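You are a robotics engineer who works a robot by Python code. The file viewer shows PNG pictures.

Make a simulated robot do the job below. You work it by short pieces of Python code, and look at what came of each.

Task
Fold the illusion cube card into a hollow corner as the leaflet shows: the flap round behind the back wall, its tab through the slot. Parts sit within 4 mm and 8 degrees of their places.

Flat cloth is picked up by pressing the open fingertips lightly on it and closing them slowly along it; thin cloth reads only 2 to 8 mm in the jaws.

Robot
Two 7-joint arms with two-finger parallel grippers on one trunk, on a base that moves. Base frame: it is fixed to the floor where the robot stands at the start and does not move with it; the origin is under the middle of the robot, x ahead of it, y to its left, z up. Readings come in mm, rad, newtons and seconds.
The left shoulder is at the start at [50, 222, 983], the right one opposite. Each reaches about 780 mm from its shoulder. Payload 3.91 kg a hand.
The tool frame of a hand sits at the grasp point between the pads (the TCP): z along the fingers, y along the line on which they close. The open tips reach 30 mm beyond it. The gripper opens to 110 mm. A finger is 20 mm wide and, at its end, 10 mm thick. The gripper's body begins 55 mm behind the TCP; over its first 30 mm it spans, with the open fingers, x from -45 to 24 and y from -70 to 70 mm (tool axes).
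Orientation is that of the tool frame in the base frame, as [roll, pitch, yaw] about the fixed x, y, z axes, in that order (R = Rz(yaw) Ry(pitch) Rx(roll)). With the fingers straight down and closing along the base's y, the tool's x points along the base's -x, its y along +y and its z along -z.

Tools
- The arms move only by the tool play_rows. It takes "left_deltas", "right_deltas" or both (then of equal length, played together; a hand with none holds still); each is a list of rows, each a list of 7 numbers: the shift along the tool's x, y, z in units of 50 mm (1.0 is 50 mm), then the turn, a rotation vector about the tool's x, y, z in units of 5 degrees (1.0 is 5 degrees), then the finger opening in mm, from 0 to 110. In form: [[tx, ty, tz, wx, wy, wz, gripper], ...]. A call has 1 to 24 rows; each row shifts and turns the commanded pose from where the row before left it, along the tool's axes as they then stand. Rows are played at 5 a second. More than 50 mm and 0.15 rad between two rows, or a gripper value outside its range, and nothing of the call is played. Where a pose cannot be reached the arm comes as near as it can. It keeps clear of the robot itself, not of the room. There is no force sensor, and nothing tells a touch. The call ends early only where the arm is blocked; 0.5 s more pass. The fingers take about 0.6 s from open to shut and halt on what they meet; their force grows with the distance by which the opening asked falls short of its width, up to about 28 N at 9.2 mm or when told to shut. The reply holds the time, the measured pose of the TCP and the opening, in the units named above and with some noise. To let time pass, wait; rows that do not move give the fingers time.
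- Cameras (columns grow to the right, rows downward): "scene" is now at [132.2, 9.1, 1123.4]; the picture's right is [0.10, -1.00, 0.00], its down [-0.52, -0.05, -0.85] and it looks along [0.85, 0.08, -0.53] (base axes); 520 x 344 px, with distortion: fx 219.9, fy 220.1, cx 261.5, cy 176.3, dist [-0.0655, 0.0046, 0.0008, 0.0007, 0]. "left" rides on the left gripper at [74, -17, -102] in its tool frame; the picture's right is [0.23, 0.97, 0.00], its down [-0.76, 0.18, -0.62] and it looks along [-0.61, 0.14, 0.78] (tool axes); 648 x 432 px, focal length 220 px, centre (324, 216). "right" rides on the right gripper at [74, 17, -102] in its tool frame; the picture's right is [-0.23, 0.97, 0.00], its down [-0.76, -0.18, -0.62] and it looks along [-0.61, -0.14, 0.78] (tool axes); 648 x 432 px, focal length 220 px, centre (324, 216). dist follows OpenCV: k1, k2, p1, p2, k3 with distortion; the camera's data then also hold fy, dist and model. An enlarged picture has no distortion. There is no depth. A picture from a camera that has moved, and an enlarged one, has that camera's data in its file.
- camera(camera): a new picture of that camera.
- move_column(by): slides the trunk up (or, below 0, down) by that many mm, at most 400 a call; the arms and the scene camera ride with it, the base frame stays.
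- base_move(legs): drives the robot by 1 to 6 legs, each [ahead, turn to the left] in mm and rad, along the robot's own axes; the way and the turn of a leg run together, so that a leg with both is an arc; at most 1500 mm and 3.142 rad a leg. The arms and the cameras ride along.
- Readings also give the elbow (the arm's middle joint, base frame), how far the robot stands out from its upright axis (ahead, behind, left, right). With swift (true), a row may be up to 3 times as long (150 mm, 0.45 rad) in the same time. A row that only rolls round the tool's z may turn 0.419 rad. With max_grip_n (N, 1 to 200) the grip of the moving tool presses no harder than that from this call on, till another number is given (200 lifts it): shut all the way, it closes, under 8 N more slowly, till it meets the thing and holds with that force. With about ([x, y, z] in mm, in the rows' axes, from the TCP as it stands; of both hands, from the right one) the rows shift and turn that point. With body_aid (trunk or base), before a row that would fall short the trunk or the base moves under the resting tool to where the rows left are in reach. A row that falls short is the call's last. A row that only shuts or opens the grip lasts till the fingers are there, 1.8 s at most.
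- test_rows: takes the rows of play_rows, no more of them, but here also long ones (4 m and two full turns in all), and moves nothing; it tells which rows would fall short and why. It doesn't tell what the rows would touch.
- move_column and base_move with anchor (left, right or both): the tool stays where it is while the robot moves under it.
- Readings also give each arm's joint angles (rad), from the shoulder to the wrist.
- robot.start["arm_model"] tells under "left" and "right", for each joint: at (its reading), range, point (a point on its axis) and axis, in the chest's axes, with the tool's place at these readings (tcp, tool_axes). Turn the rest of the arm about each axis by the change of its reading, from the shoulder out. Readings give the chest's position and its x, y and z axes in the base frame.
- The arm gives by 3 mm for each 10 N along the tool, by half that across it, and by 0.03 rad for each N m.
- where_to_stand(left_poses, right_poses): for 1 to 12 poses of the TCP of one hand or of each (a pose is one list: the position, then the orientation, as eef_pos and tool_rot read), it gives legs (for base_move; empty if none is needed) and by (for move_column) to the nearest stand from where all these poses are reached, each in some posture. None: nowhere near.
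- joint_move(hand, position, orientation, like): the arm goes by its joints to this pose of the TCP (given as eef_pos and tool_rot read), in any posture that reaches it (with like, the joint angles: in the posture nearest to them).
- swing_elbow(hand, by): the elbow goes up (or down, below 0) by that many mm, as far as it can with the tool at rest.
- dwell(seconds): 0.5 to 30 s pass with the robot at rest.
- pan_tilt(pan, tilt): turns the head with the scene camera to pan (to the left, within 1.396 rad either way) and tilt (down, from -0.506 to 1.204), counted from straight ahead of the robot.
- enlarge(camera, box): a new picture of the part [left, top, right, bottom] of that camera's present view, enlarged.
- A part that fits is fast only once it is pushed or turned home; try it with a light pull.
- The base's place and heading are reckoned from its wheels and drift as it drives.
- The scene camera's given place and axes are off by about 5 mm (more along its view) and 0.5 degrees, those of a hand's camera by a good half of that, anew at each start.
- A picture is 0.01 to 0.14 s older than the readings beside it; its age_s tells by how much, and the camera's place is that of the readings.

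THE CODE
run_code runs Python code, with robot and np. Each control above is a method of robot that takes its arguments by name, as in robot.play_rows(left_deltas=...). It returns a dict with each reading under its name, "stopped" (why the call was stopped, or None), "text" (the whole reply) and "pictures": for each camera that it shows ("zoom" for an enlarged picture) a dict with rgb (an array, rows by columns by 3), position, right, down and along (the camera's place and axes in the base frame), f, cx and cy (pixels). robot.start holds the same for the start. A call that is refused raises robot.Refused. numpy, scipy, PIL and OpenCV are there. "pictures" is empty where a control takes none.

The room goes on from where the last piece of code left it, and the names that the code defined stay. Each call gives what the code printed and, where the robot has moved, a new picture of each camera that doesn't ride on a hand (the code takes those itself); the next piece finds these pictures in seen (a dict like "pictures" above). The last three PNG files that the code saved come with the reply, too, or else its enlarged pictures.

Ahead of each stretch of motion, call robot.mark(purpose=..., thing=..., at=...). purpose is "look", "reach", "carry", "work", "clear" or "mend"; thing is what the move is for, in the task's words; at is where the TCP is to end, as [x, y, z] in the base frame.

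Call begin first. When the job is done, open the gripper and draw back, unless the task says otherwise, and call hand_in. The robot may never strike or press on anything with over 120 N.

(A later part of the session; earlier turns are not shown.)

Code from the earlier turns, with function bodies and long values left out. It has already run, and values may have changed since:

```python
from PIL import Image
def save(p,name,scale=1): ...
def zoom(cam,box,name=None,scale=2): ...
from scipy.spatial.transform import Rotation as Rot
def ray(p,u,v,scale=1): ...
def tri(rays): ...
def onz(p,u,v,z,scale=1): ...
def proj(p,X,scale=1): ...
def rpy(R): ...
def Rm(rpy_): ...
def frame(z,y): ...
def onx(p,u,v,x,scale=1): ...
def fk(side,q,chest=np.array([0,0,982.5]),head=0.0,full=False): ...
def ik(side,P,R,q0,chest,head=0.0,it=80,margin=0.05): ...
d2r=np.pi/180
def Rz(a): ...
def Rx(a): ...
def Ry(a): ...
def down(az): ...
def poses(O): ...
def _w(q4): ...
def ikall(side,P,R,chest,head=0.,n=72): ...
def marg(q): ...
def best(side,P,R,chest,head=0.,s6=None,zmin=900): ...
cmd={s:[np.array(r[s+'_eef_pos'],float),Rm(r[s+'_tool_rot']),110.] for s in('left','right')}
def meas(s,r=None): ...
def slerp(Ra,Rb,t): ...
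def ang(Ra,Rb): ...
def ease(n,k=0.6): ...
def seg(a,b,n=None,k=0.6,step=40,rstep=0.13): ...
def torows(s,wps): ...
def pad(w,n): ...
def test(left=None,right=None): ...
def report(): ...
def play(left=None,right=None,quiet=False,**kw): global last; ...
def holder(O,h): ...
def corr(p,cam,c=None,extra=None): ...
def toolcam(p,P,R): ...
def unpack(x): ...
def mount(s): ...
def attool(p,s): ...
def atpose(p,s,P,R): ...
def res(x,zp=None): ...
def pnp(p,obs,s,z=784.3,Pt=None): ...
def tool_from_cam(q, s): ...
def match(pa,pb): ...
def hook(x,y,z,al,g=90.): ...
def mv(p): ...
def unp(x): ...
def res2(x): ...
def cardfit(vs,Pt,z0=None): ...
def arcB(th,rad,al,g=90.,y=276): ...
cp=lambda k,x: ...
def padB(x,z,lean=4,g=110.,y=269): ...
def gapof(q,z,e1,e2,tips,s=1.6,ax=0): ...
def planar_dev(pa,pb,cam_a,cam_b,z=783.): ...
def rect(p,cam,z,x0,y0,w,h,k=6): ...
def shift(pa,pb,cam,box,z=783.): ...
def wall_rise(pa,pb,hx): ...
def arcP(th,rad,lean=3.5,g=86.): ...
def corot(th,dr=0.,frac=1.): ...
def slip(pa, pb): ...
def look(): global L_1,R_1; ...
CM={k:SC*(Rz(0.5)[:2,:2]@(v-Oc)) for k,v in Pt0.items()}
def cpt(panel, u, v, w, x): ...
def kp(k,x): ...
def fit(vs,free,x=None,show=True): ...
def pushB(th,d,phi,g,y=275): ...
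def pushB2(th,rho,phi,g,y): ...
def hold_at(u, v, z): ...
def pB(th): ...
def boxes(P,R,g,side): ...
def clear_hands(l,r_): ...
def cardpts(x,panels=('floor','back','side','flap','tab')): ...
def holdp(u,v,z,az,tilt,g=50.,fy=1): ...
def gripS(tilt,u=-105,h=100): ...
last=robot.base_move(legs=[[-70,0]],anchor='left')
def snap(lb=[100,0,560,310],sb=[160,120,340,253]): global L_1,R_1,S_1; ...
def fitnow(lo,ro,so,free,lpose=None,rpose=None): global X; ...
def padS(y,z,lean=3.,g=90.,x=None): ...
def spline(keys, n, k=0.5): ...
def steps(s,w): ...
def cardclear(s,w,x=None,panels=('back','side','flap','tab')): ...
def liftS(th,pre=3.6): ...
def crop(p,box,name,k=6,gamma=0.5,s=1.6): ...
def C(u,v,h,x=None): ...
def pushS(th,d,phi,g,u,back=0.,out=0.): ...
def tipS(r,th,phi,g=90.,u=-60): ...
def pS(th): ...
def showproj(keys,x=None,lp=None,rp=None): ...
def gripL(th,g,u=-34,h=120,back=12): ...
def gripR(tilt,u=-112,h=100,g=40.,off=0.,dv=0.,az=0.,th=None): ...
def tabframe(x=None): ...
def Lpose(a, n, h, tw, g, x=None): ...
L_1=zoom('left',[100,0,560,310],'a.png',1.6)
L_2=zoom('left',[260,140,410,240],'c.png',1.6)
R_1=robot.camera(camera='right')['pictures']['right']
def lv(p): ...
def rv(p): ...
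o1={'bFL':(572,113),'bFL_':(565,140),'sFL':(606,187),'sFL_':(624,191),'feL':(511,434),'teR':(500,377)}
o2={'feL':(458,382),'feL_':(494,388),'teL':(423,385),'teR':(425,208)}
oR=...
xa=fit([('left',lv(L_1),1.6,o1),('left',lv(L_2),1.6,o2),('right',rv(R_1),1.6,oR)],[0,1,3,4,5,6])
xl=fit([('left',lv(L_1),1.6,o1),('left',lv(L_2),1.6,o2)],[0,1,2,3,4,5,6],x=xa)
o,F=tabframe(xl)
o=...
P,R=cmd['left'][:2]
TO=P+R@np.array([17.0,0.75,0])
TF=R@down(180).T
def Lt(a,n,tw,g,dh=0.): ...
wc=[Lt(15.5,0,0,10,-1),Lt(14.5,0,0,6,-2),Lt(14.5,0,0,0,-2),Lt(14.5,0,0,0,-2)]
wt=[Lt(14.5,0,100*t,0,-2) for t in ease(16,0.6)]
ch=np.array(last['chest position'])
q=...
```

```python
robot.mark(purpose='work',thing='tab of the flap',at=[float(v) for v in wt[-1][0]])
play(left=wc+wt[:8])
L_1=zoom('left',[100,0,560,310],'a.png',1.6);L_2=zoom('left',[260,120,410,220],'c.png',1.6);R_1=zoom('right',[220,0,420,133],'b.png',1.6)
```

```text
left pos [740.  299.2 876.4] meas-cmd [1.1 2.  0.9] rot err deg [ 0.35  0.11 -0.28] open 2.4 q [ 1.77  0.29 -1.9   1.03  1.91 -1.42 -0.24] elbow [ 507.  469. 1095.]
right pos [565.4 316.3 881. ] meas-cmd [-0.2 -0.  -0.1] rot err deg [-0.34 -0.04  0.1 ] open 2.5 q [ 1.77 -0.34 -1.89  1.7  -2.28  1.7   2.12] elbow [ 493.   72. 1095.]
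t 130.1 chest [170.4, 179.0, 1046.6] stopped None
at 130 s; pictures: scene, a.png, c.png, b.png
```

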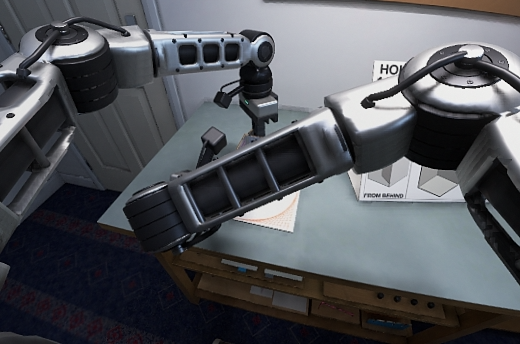

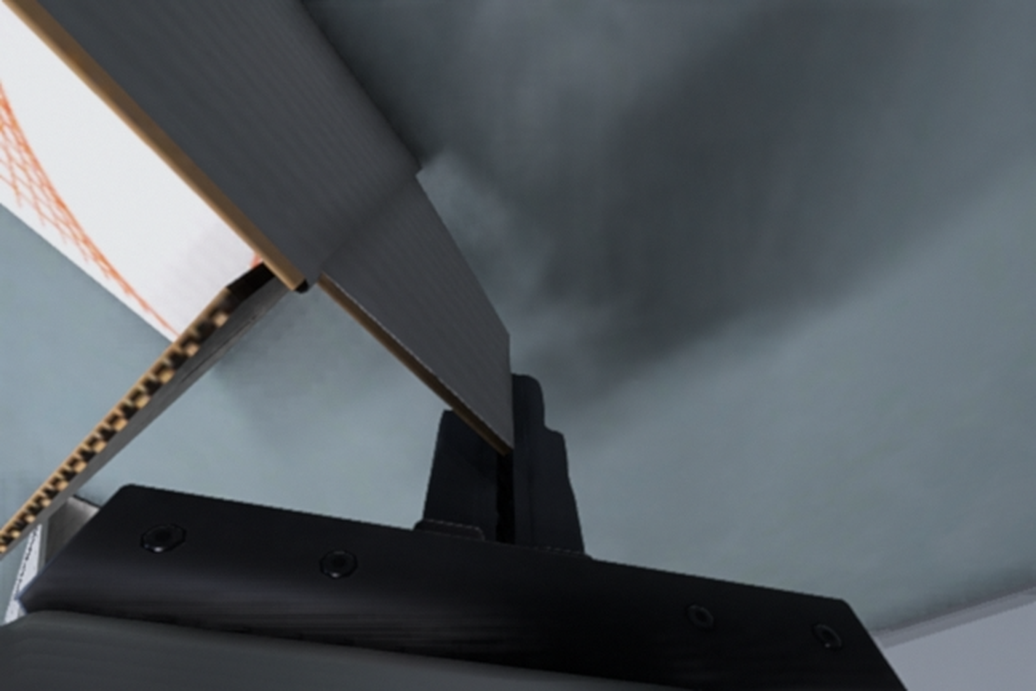

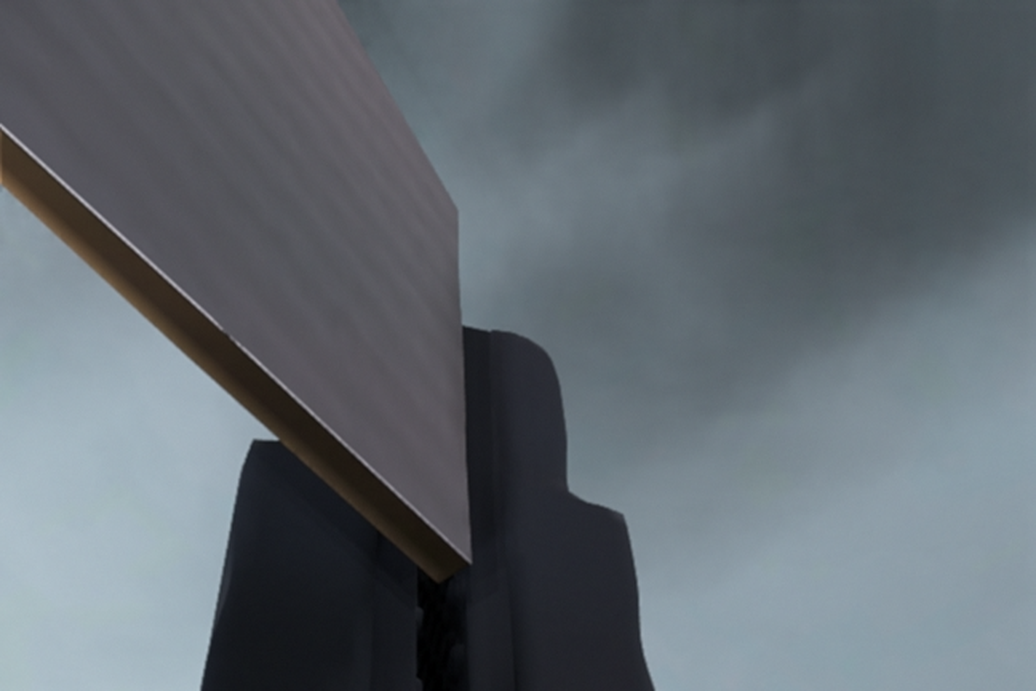

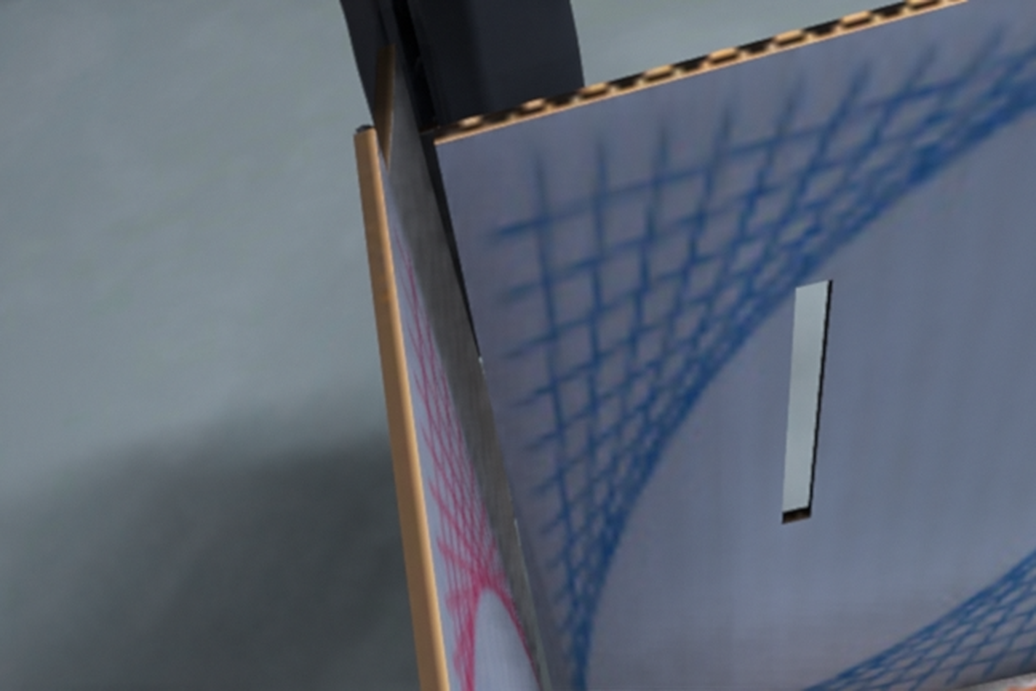

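```python
def intool(p,uv,z,s=1.6):
    P,R=cmd['left'][:2];return (R.T@(onz(corr(lv(p),'left'),*uv,z,s)-P)).round(1)
print(intool(L_2,(471,563),892.6),intool(L_2,(440,583),892.6),intool(L_2,(458,208),829.4))
play(left=wt[8:])
L_1=zoom('left',[100,0,560,310],'a.png',1.6);L_2=zoom('left',[260,120,410,220],'c.png',1.6);R_1=zoom('right',[220,0,420,133],'b.png',1.6)
```

```text
[ 14.9   0.9 -17.6] [ 12.6  -0.8 -17.5] [14.8  0.8 45.6]
left pos [728.4 293.8 876.6] meas-cmd [ 1.4 -0.8  1. ] rot err deg [ 0.34 -0.09 -0.27] open 2.4 q [ 1.78  0.33 -1.88  1.12  1.88 -1.42 -1.05] elbow [ 505.  478. 1096.]
right pos [565.1 316.4 881.2] meas-cmd [-0.5  0.1  0.1] rot err deg [-0.37  0.01 -0.12] open 2.5 q [ 1.79 -0.34 -1.89  1.7  -2.26  1.7   2.13] elbow [ 492.   71. 1095.]
t 132.1 chest [170.8, 179.4, 1043.0] stopped None
at 132 s; pictures: scene, a.png, c.png, b.png
```

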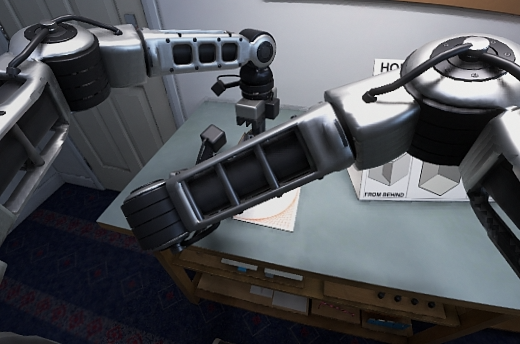

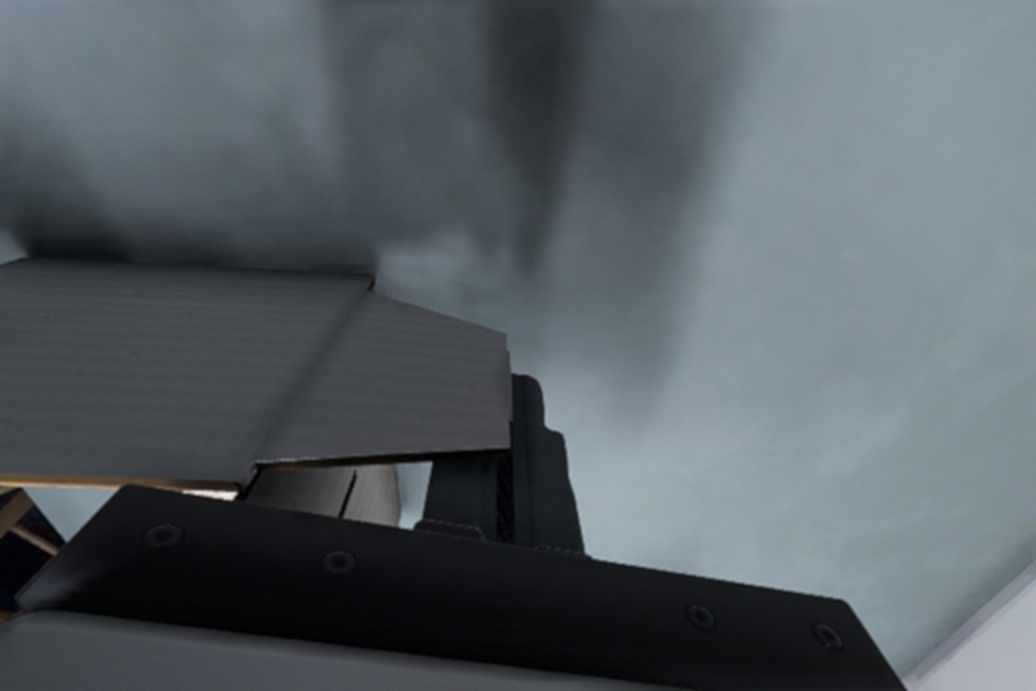

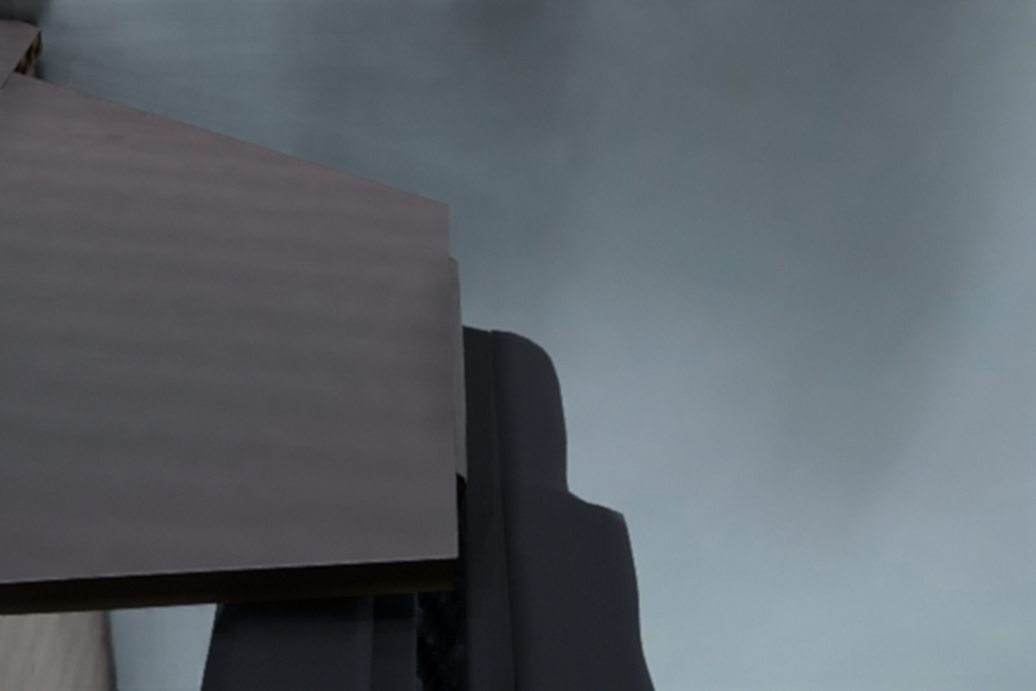

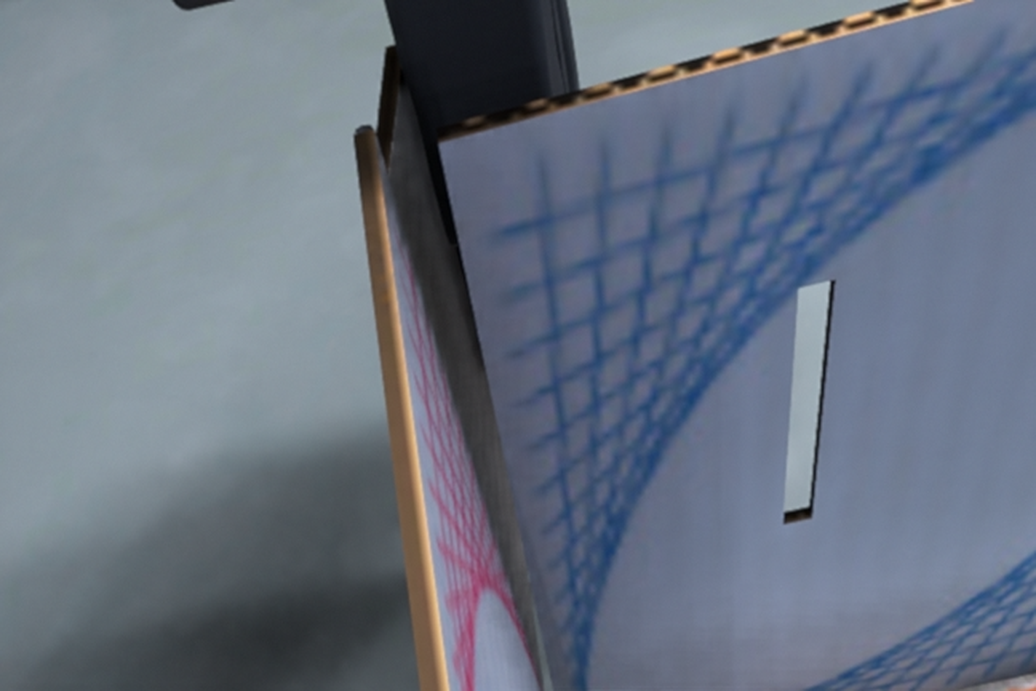

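```python
robot.dwell(seconds=3)
w=[Lt(14.5,0,100,6,-2),Lt(14.5,0,98,10,-2),Lt(14.5,0,94,10,-2),Lt(14.5,0,90,10,-2)]
play(left=w)
L_1=zoom('left',[100,0,560,310],'a.png',1.6);L_2=zoom('left',[260,120,410,220],'c.png',1.6);R_1=zoom('right',[220,0,420,133],'b.png',1.6)
```

```text
left pos [730.5 294.3 875.2] meas-cmd [ 1.   0.1 -0.4] rot err deg [-0.07  0.09 -0.08] open 10.8 q [ 1.77  0.32 -1.87  1.1   1.88 -1.42 -0.89] elbow [ 506.  481. 1096.]
right pos [565.5 316.3 881.1] meas-cmd [-0.1 -0.   0. ] rot err deg [-0.24 -0.16  0.02] open 2.5 q [ 1.79 -0.34 -1.89  1.7  -2.26  1.7   2.13] elbow [ 492.   71. 1095.]
t 136.4 chest [170.8, 179.4, 1043.0] stopped None
at 137 s; pictures: scene, a.png, c.png, b.png
```

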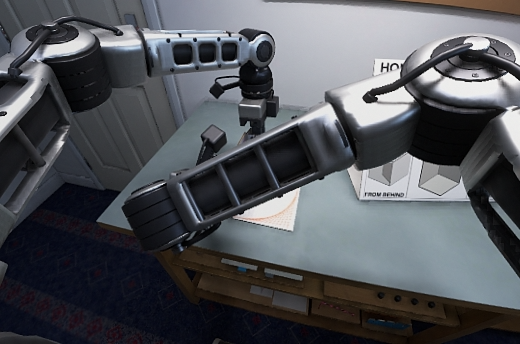

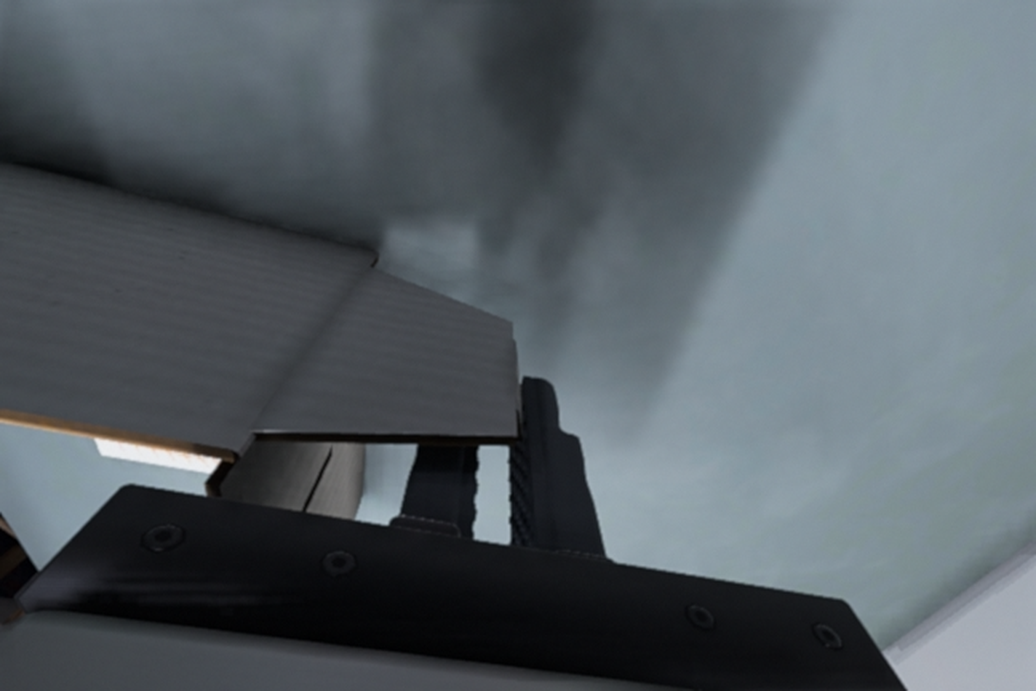

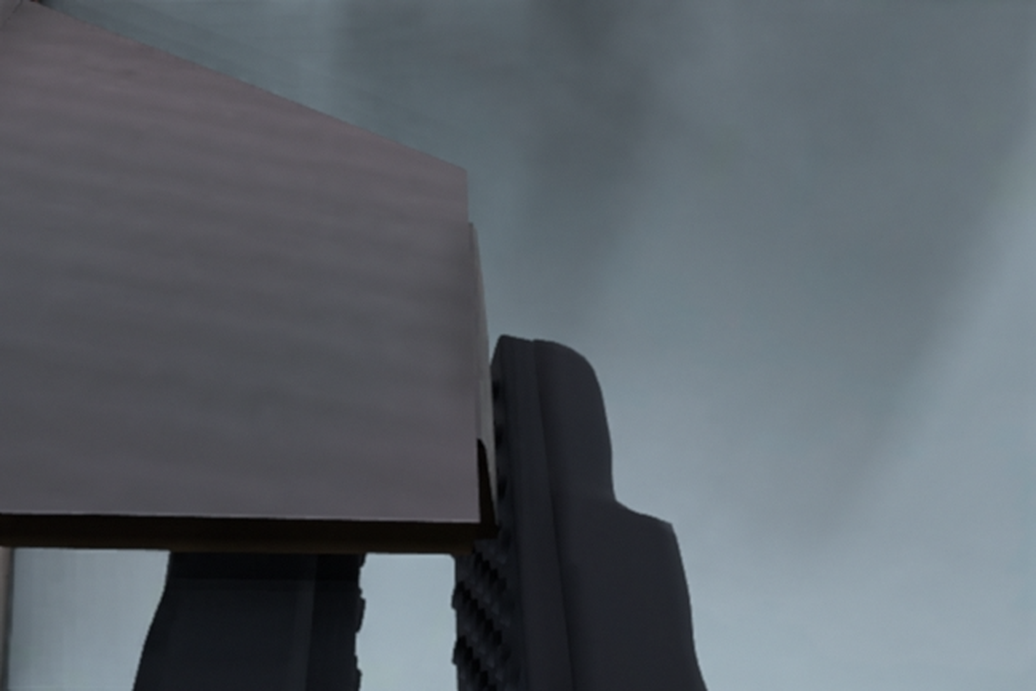

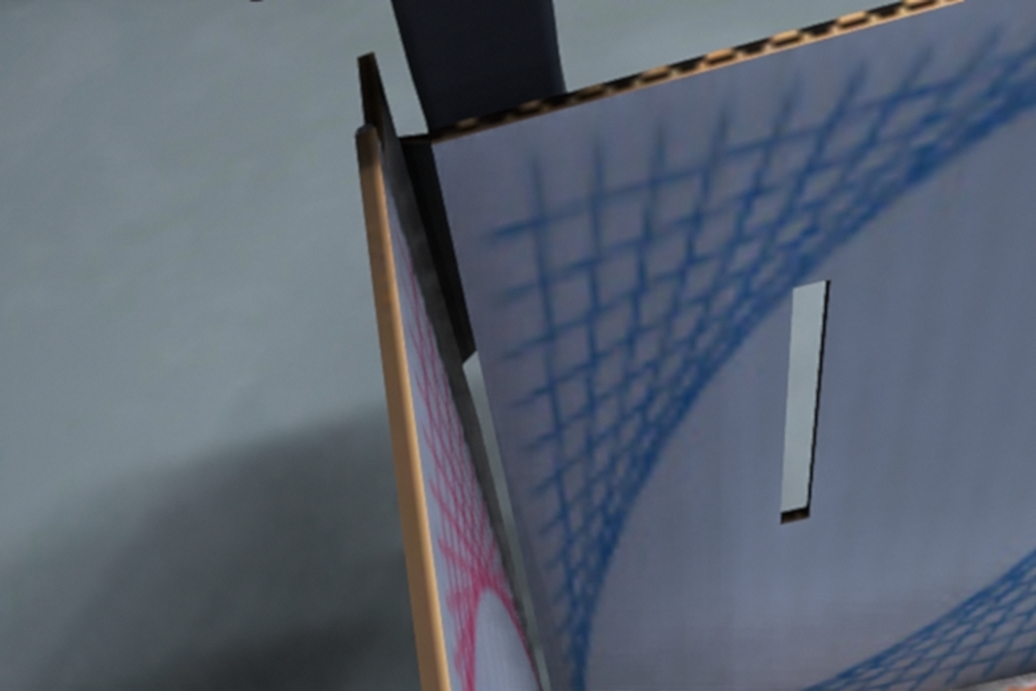

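```python
def bright(p,name,scale=1.6,gam=0.55):
    im=Image.fromarray((255*(p['rgb']/255.)**gam).astype(np.uint8));im.resize((int(im.width*scale),int(im.height*scale)),Image.LANCZOS).save(name)
L_3=zoom('left',[290,145,380,205]);bright(L_3,'a.png')
print('feL_',intool(L_2,(479,522),892.6),'feR_',intool(L_2,(467,170),829.4),'trL_',intool(L_2,(483,440),880.5),'teL_',intool(L_2,(497,533),876.9),'frL_',intool(L_1,(254,431),903.7))
```

```text
feL_ [ 18.4   0.6 -17.7] feR_ [19.   0.7 45.5] trL_ [17.9  1.3 -5.6] teL_ [ 7.4  5.3 -1.6] frL_ [ 15.5 -48.9 -28.7]
at 137 s; pictures: a.png
```

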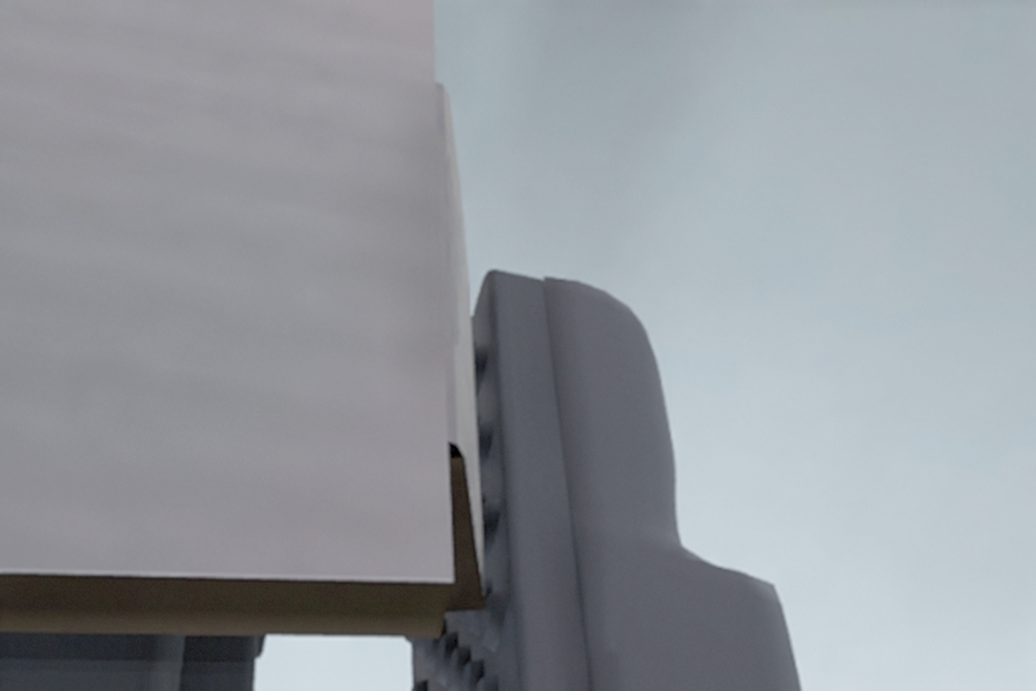

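```python
keys=[cmd['left'],Lt(15.5,0.5,72,10,-2),Lt(19.5,1,55,10,-2),Lt(24,1,42,10,-2)]
w=spline(keys,9);print(steps('left',w))
robot.mark(purpose='reach',thing='tip of the tab',at=[float(v) for v in w[-1][0]])
play(left=w)
L_1=zoom('left',[100,0,560,310],'a.png',1.6);L_2=zoom('left',[270,110,390,190]);bright(L_2,'c.png');R_1=zoom('right',[220,0,420,133],'b.png',1.6)
```

```text
(np.float64(2.8), np.float64(0.119))
left pos [748.2 293.8 875.8] meas-cmd [0.3 1.1 0.1] rot err deg [ 0.1   0.06 -0.32] open 10.5 q [ 1.76  0.26 -1.9   0.96  1.92 -1.43 -0.13] elbow [ 507.  462. 1092.]
right pos [564.5 315.9 880.4] meas-cmd [-1.1 -0.4 -0.7] rot err deg [-0.27 -0.16 -0.15] open 2.5 q [ 1.78 -0.34 -1.9   1.7  -2.27  1.69  2.13] elbow [ 490.   74. 1100.]
t 138.8 chest [171.3, 179.2, 1045.2] stopped None
at 139 s; pictures: scene, a.png, c.png, b.png
```

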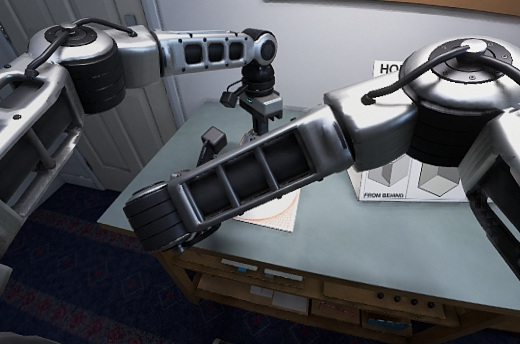

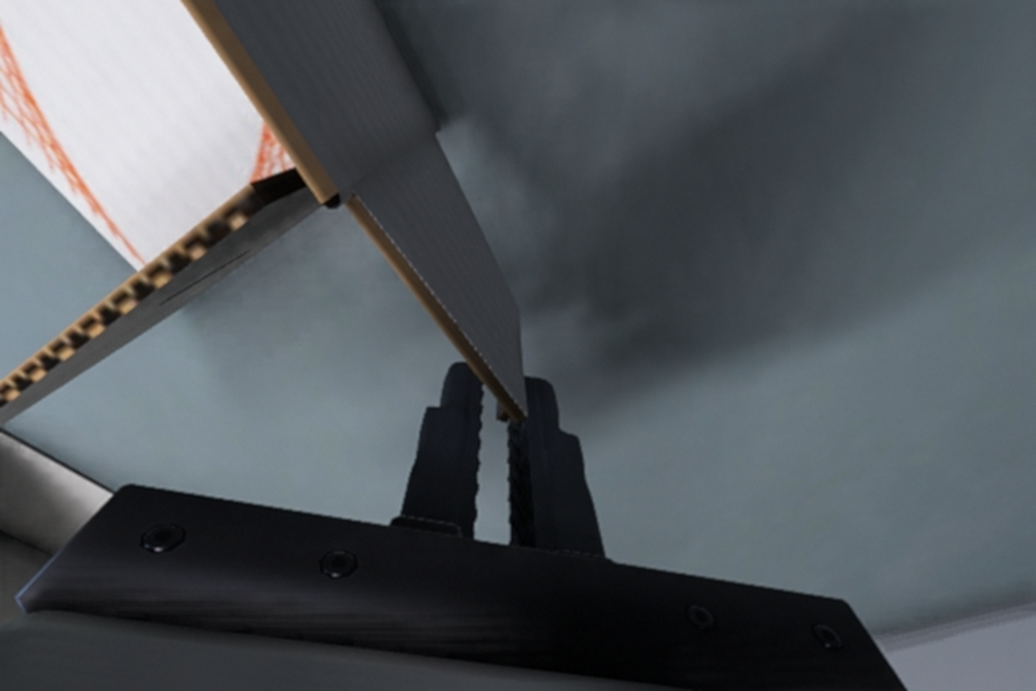

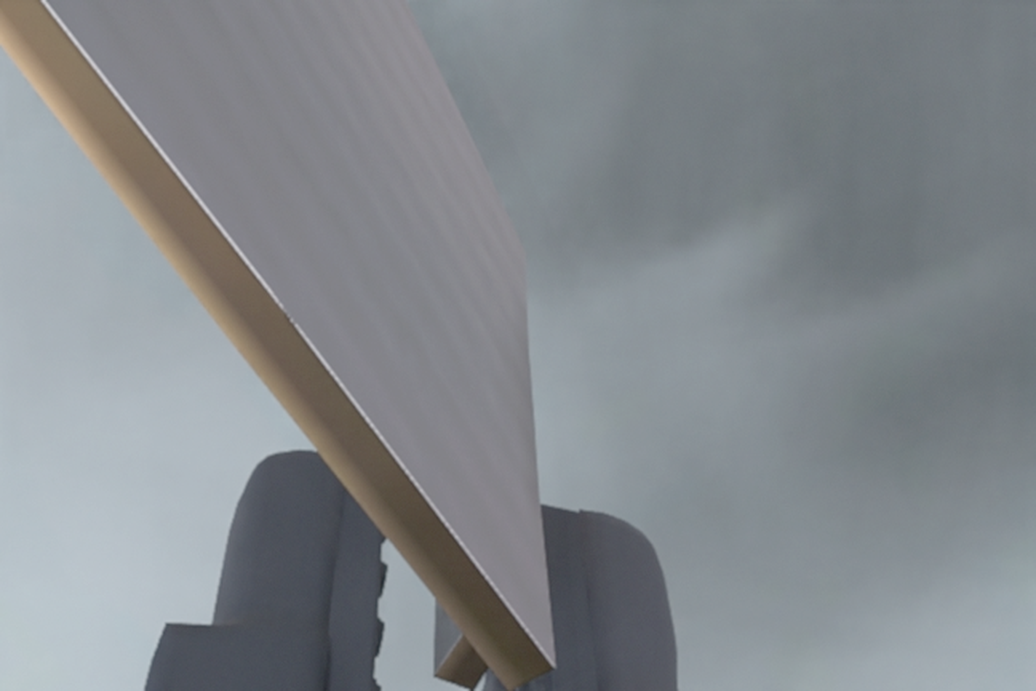

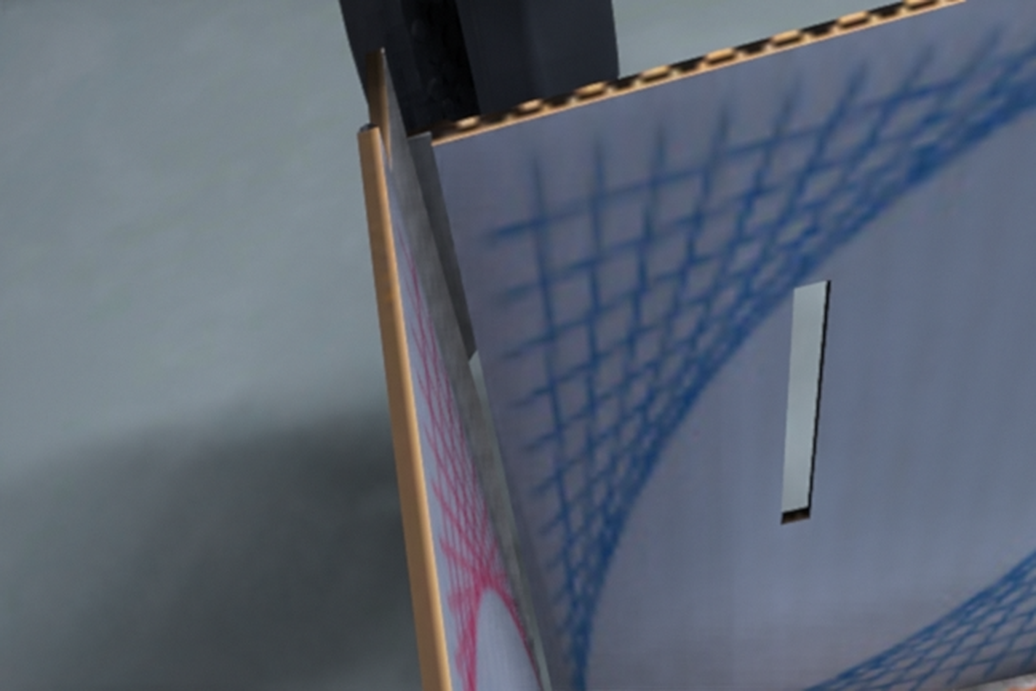

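```python
L_3=zoom('left',[295,160,355,200]);bright(L_3,'a.png')
A={'feL_':intool(L_2,(555,667),892.6),'feL':intool(L_2,(512,692),892.6),'teL':intool(L_2,(435,674),876.9),'teL_':intool(L_2,(472,689),876.9),'frL_':intool(L_1,(353,195),903.7),'feR_':intool(L_2,(525,265),829.4)}
print(A)
hg=(A['feL_']+A['feL'])[:2]/2;tp=(A['teL']+A['teL_'])[:2]/2;fd=(A['feL_']-A['frL_'])[:2];td=tp-hg
print(hg,tp,np.linalg.norm(td),np.degrees(np.arctan2(fd[1],-fd[0])),np.degrees(np.arctan2(td[1],-td[0])))
```

```text
{'feL_': array([ 23.3,   1.7, -17.6]), 'feL': array([ 21.2,  -0.2, -17.5]), 'teL': array([11.7, -2.4, -1.5]), 'teL_': array([11.2,  0.2, -1.5]), 'frL_': array([ 58.2, -32.8, -28.7]), 'feR_': array([22.1,  2.2, 45.6])}
[22.25  0.75] [11.45 -1.1 ] 10.957303500405564 44.66976861632047 -9.720215948060853
at 139 s; pictures: a.png
```

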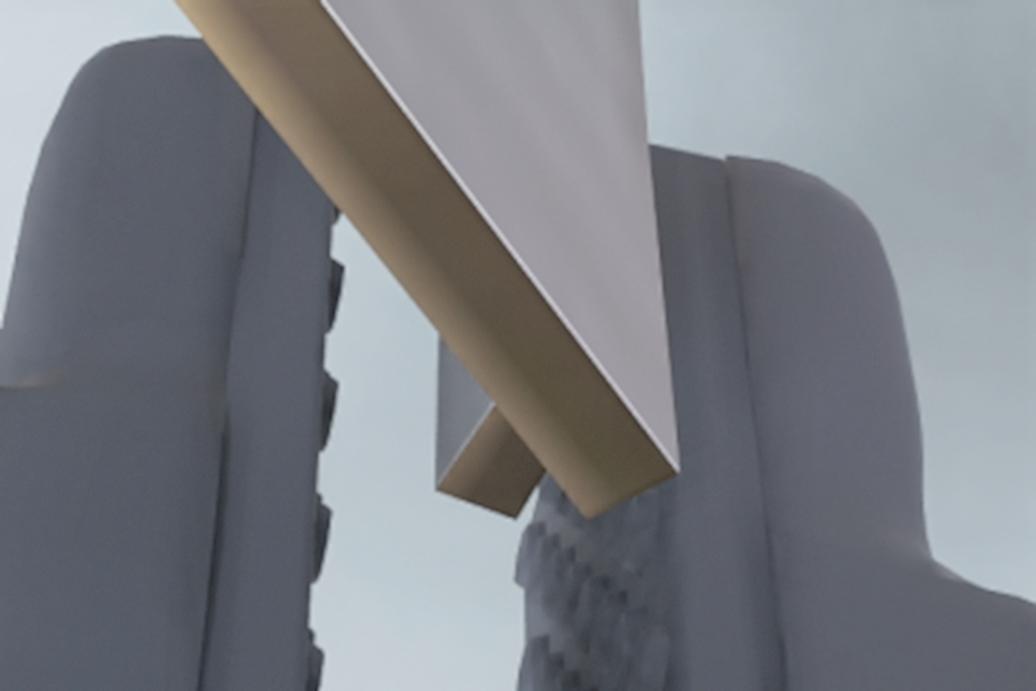

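```python
P,R=cmd['left'][:2]
TO0,TF0=TO.copy(),TF.copy()
TO=P+R@np.array([22.25,0.75,0]);TF=R@down(180).T@Rz(44.7)
print(TO-TO0)
w=spline([cmd['left'],Lt(22.6,1.0,26,9),Lt(21.8,2.2,10,9)],7);print(steps('left',w))
for p in w: p[2]=9.
play(left=w)
L_1=zoom('left',[100,0,560,310],'a.png',1.6);L_2=zoom('left',[275,135,380,205]);bright(L_2,'c.png');R_1=zoom('right',[220,0,420,133],'b.png',1.6)
```

```text
[ 2.4713138  -0.05415338 -2.00366553]
(np.float64(2.9), np.float64(0.111))
left pos [754.6 308.8 875.6] meas-cmd [0.2 1.5 0.5] rot err deg [ 0.02  0.19 -0.28] open 9.1 q [ 1.78  0.26 -1.96  0.92  1.97 -1.42  0.42] elbow [ 510.  462. 1096.]
right pos [564.5 315.8 880.4] meas-cmd [-1.1 -0.5 -0.7] rot err deg [-0.27 -0.16 -0.15] open 2.5 q [ 1.79 -0.34 -1.89  1.7  -2.26  1.7   2.13] elbow [ 492.   74. 1096.]
t 140.6 chest [170.7, 180.2, 1042.8] stopped None
at 141 s; pictures: scene, a.png, c.png, b.png
```

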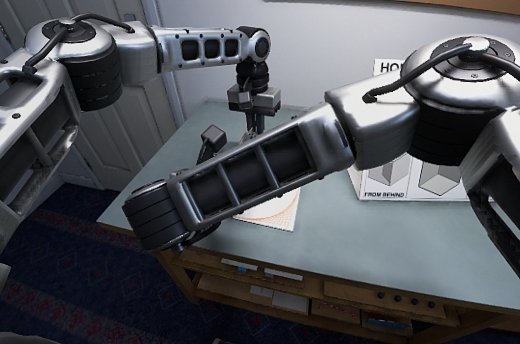

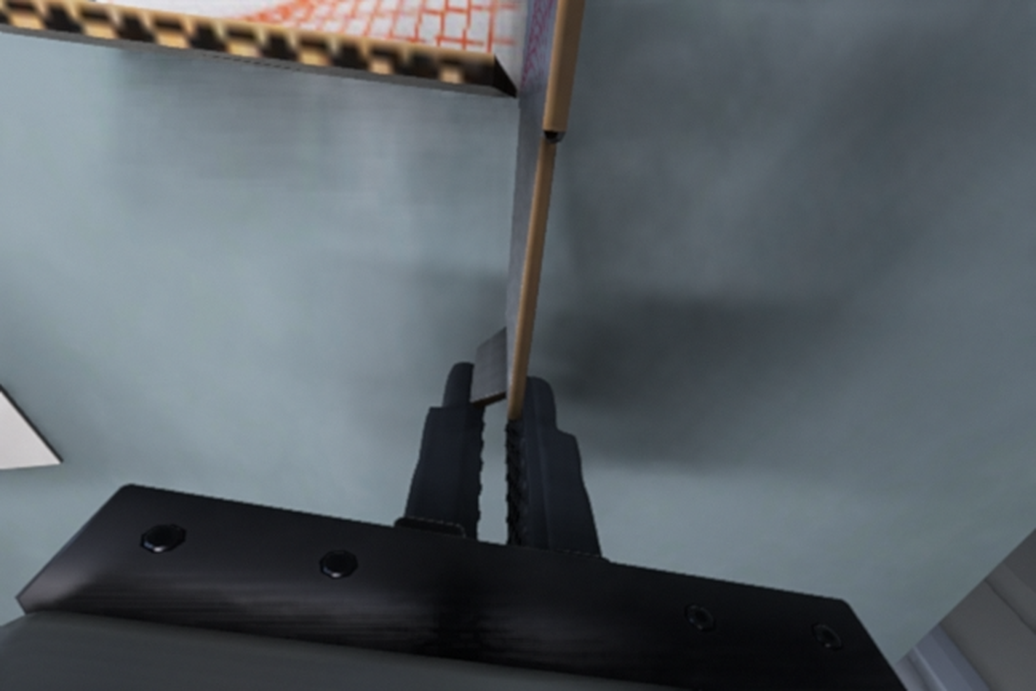

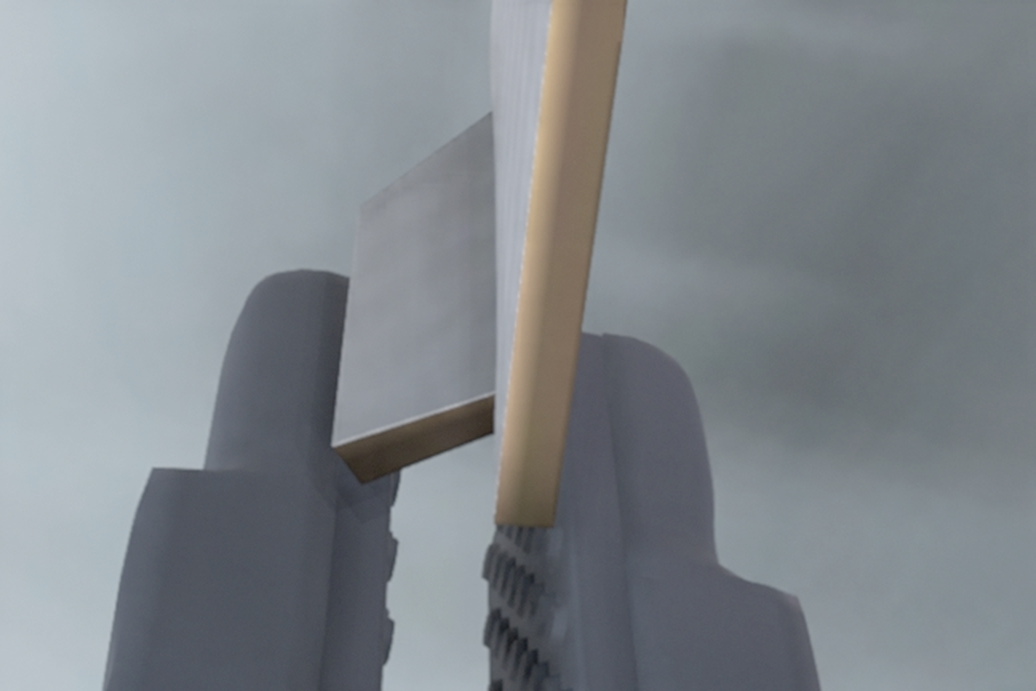

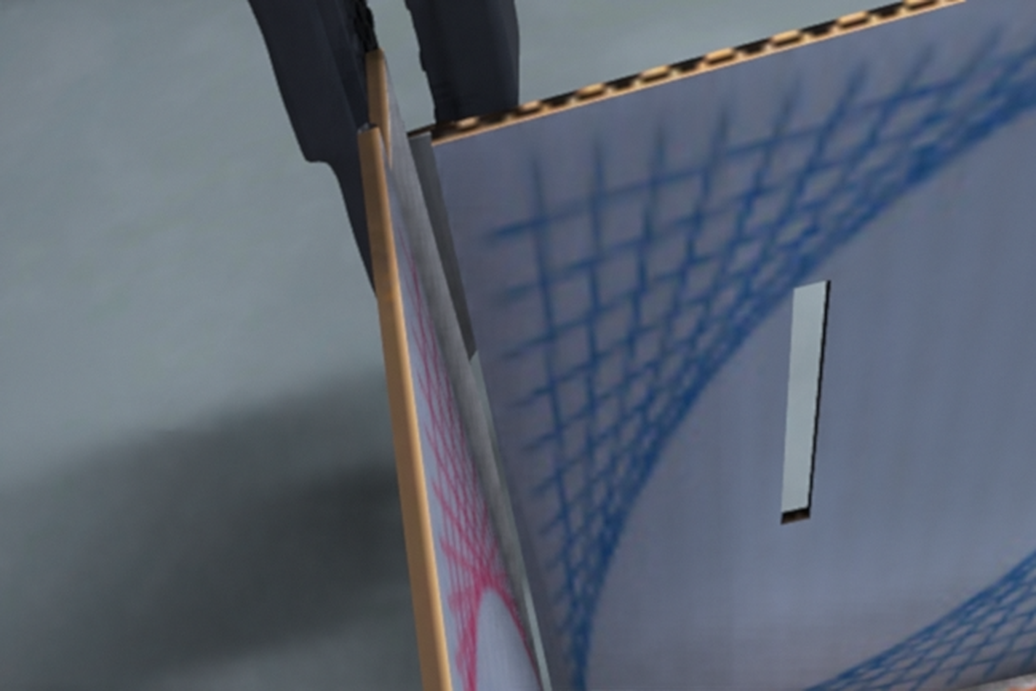

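```python
A={'feL_':intool(L_2,(556,526),892.6),'feL':intool(L_2,(495,524),892.6),'teL':intool(L_2,(333,447),876.9),'teL_':intool(L_2,(363,485),876.9),'teR':intool(L_2,(361,207),845.0),'sFL':intool(L_1,(543,131),910.2),'sFL_':intool(L_1,(566,132),910.2)}
print(A)
hg=(A['feL_']+A['feL'])[:2]/2;tp=(A['teL']+A['teL_'])[:2]/2;fd=hg-(A['sFL']+A['sFL_'])[:2]/2;td=tp-hg
print(hg,tp,np.linalg.norm(td),np.linalg.norm(fd),np.degrees(np.arctan2(fd[1],-fd[0])),np.degrees(np.arctan2(td[1],-td[0])))
```

```text
{'feL_': array([ 22.5,   0.5, -17.7]), 'feL': array([ 21.9,  -2.3, -17.6]), 'teL': array([15. , -9.5, -1.5]), 'teL_': array([13.1, -7.5, -1.6]), 'teR': array([14.8, -9.2, 30.4]), 'sFL': array([ 71.3, -10.2, -35.1]), 'sFL_': array([ 71.8,  -7.6, -35.2])}
[22.2 -0.9] [14.05 -8.5 ] 11.143720204671327 49.99422466645522 9.20796905371943 -43.00000770096583
at 141 s; pictures: none, as the robot has not moved
```

```python
P,R=cmd['left'][:2]
TO=P+R@np.array([22.2,-0.9,0]);TF=R@down(180).T@Rz(9.2)
def wipe(tr,psi=9.2,g=9.):
    c,s=np.cos(tr*d2r),np.sin(tr*d2r)
    K=np.array([10.9*c+1.35*s,-10.9*s+1.35*c+4.2]) if tr<=90 else np.array([6.7*c+1.35*s,-6.7*s+1.35*c])
    return Lt(K[0]+10,K[1]+g/2,psi,g)
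w=[Lt(20.5,2.0,9.2,9)]+[wipe(t) for t in (43,52,62,72,82,92,102)]
print(steps('left',w),[(TF.T@(p[0]-TO)).round(1).tolist() for p in w])
robot.mark(purpose='work',thing='tab of the flap',at=[float(v) for v in w[-1][0]])
play(left=w)
L_1=zoom('left',[100,0,560,310],'a.png',1.6);L_2=zoom('left',[275,150,380,220]);bright(L_2,'c.png');R_1=zoom('right',[220,0,420,133],'b.png',1.6)
```

```text
(np.float64(2.0), np.float64(0.0)) [[20.6, -1.3, -0.0], [19.0, -0.8, -0.0], [17.7, -1.9, 0.0], [16.1, -2.9, 0.0], [14.3, -3.6, 0.0], [12.4, -3.9, -0.0], [10.6, -4.0, 0.0], [9.4, -3.9, 0.0]]
left pos [742.8 304.8 874.5] meas-cmd [ 1.1 -1.3 -0.6] rot err deg [ 0.01  0.08 -0.28] open 9.1 q [ 1.81  0.29 -1.99  1.02  1.99 -1.38  0.47] elbow [ 506.  472. 1105.]
right pos [563.2 316.4 880.3] meas-cmd [-2.4  0.1 -0.8] rot err deg [-0.21  0.07  0.01] open 2.5 q [ 1.79 -0.34 -1.89  1.7  -2.26  1.7   2.13] elbow [ 494.   74. 1098.]
t 142.6 chest [170.7, 180.2, 1043.1] stopped None
at 143 s; pictures: scene, a.png, c.png, b.png
```

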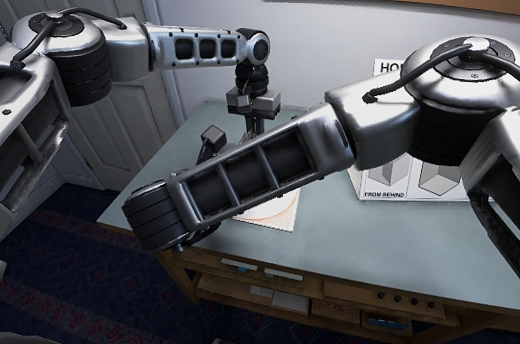

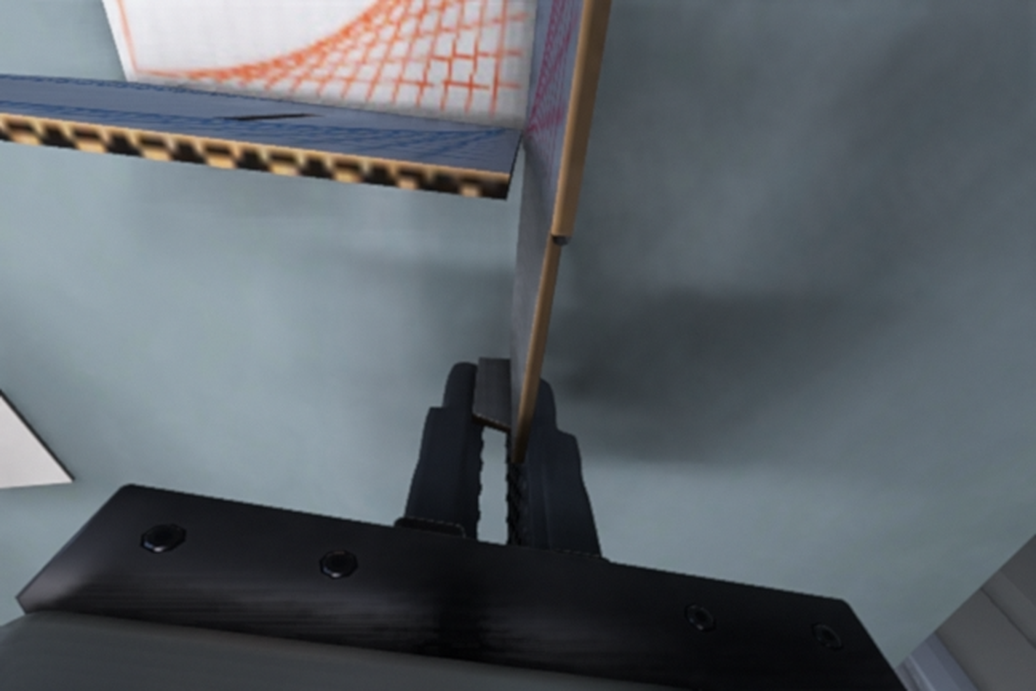

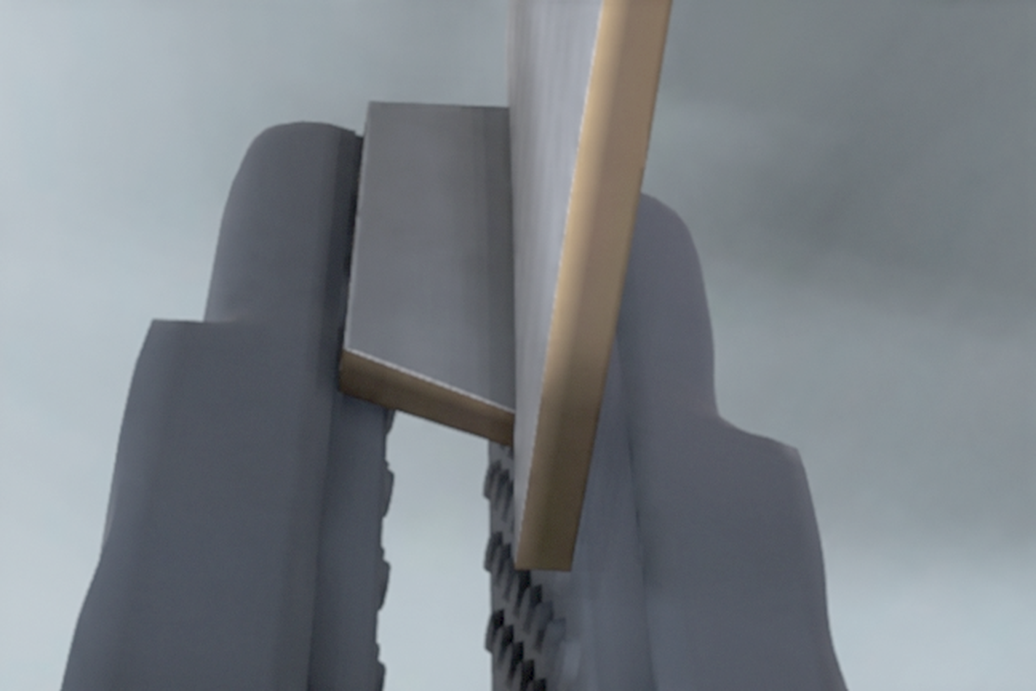

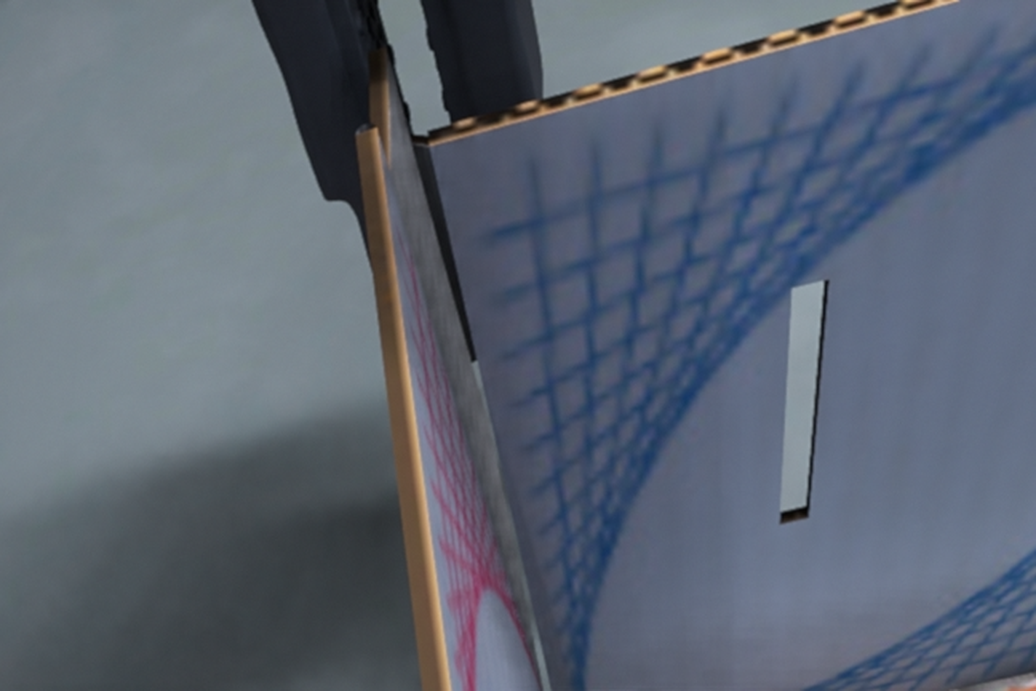

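```python
def tabstate(fl,fl_,tl,tl_,sl,sl_):
    A={'feL_':intool(L_2,fl_,892.6),'feL':intool(L_2,fl,892.6),'teL':intool(L_2,tl,876.9),'teL_':intool(L_2,tl_,876.9),'sFL':intool(L_1,sl,910.2),'sFL_':intool(L_1,sl_,910.2)}
    print(A)
    hg=(A['feL_']+A['feL'])[:2]/2;tp=(A['teL']+A['teL_'])[:2]/2;fd=hg-(A['sFL']+A['sFL_'])[:2]/2;td=tp-hg
    f_,t_=np.degrees(np.arctan2(fd[1],-fd[0])),np.degrees(np.arctan2(td[1],-td[0]))
    print('hinge',hg,'tip',tp,'len',np.linalg.norm(td).round(1),np.linalg.norm(fd).round(1),'flap dir',f_.round(1),'tab dir',t_.round(1),'tab angle',(f_-t_).round(1));return hg,f_
tabstate((515,569),(572,571),(344,347),(338,391),(552,235),(573,237))
```

```text
{'feL_': array([ 11.7,   4.1, -17.7]), 'feL': array([ 11.1,   1.3, -17.6]), 'teL': array([12.2, -8.3, -1.5]), 'teL_': array([ 9.3, -8.1, -1.5]), 'sFL': array([ 60.9,  -6. , -35.2]), 'sFL_': array([ 61.4,  -3.3, -35.3])}
hinge [11.4  2.7] tip [10.75 -8.2 ] len 10.9 50.3 flap dir 8.4 tab dir -86.6 tab angle 95.0
at 143 s; pictures: none, as the robot has not moved
```

```python
w=[Lt(8.2,-2.6,9,9),Lt(6.4,-2.4,8,9),Lt(4.7,-1.8,6,9),Lt(3.2,-1.0,4,9),Lt(2.0,-0.3,2,9),Lt(1.6,0,1,5),Lt(1.4,0,0,0),Lt(1.4,0,0,0)]
print(steps('left',w))
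robot.mark(purpose='work',thing='tab of the flap',at=[float(v) for v in w[-1][0]])
play(left=w)
L_1=zoom('left',[100,0,560,310],'a.png',1.6);L_2=zoom('left',[275,150,380,220]);bright(L_2,'c.png');R_1=zoom('right',[220,0,420,133],'b.png',1.6)
```

```text
(np.float64(1.8), np.float64(0.035))
left pos [735.8 311.7 874.4] meas-cmd [ 2.1  1.6 -0.6] rot err deg [-0.05 -0.08 -0.24] open 2.5 q [ 1.83  0.33 -2.    1.09  1.99 -1.37  0.65] elbow [ 502.  480. 1106.]
right pos [561.8 316.8 880.8] meas-cmd [-3.8  0.5 -0.3] rot err deg [-0.27 -0.33  0.02] open 2.5 q [ 1.79 -0.34 -1.89  1.71 -2.26  1.7   2.14] elbow [ 490.   76. 1096.]
t 144.3 chest [170.7, 180.3, 1043.1] stopped None
at 144 s; pictures: scene, a.png, c.png, b.png
```

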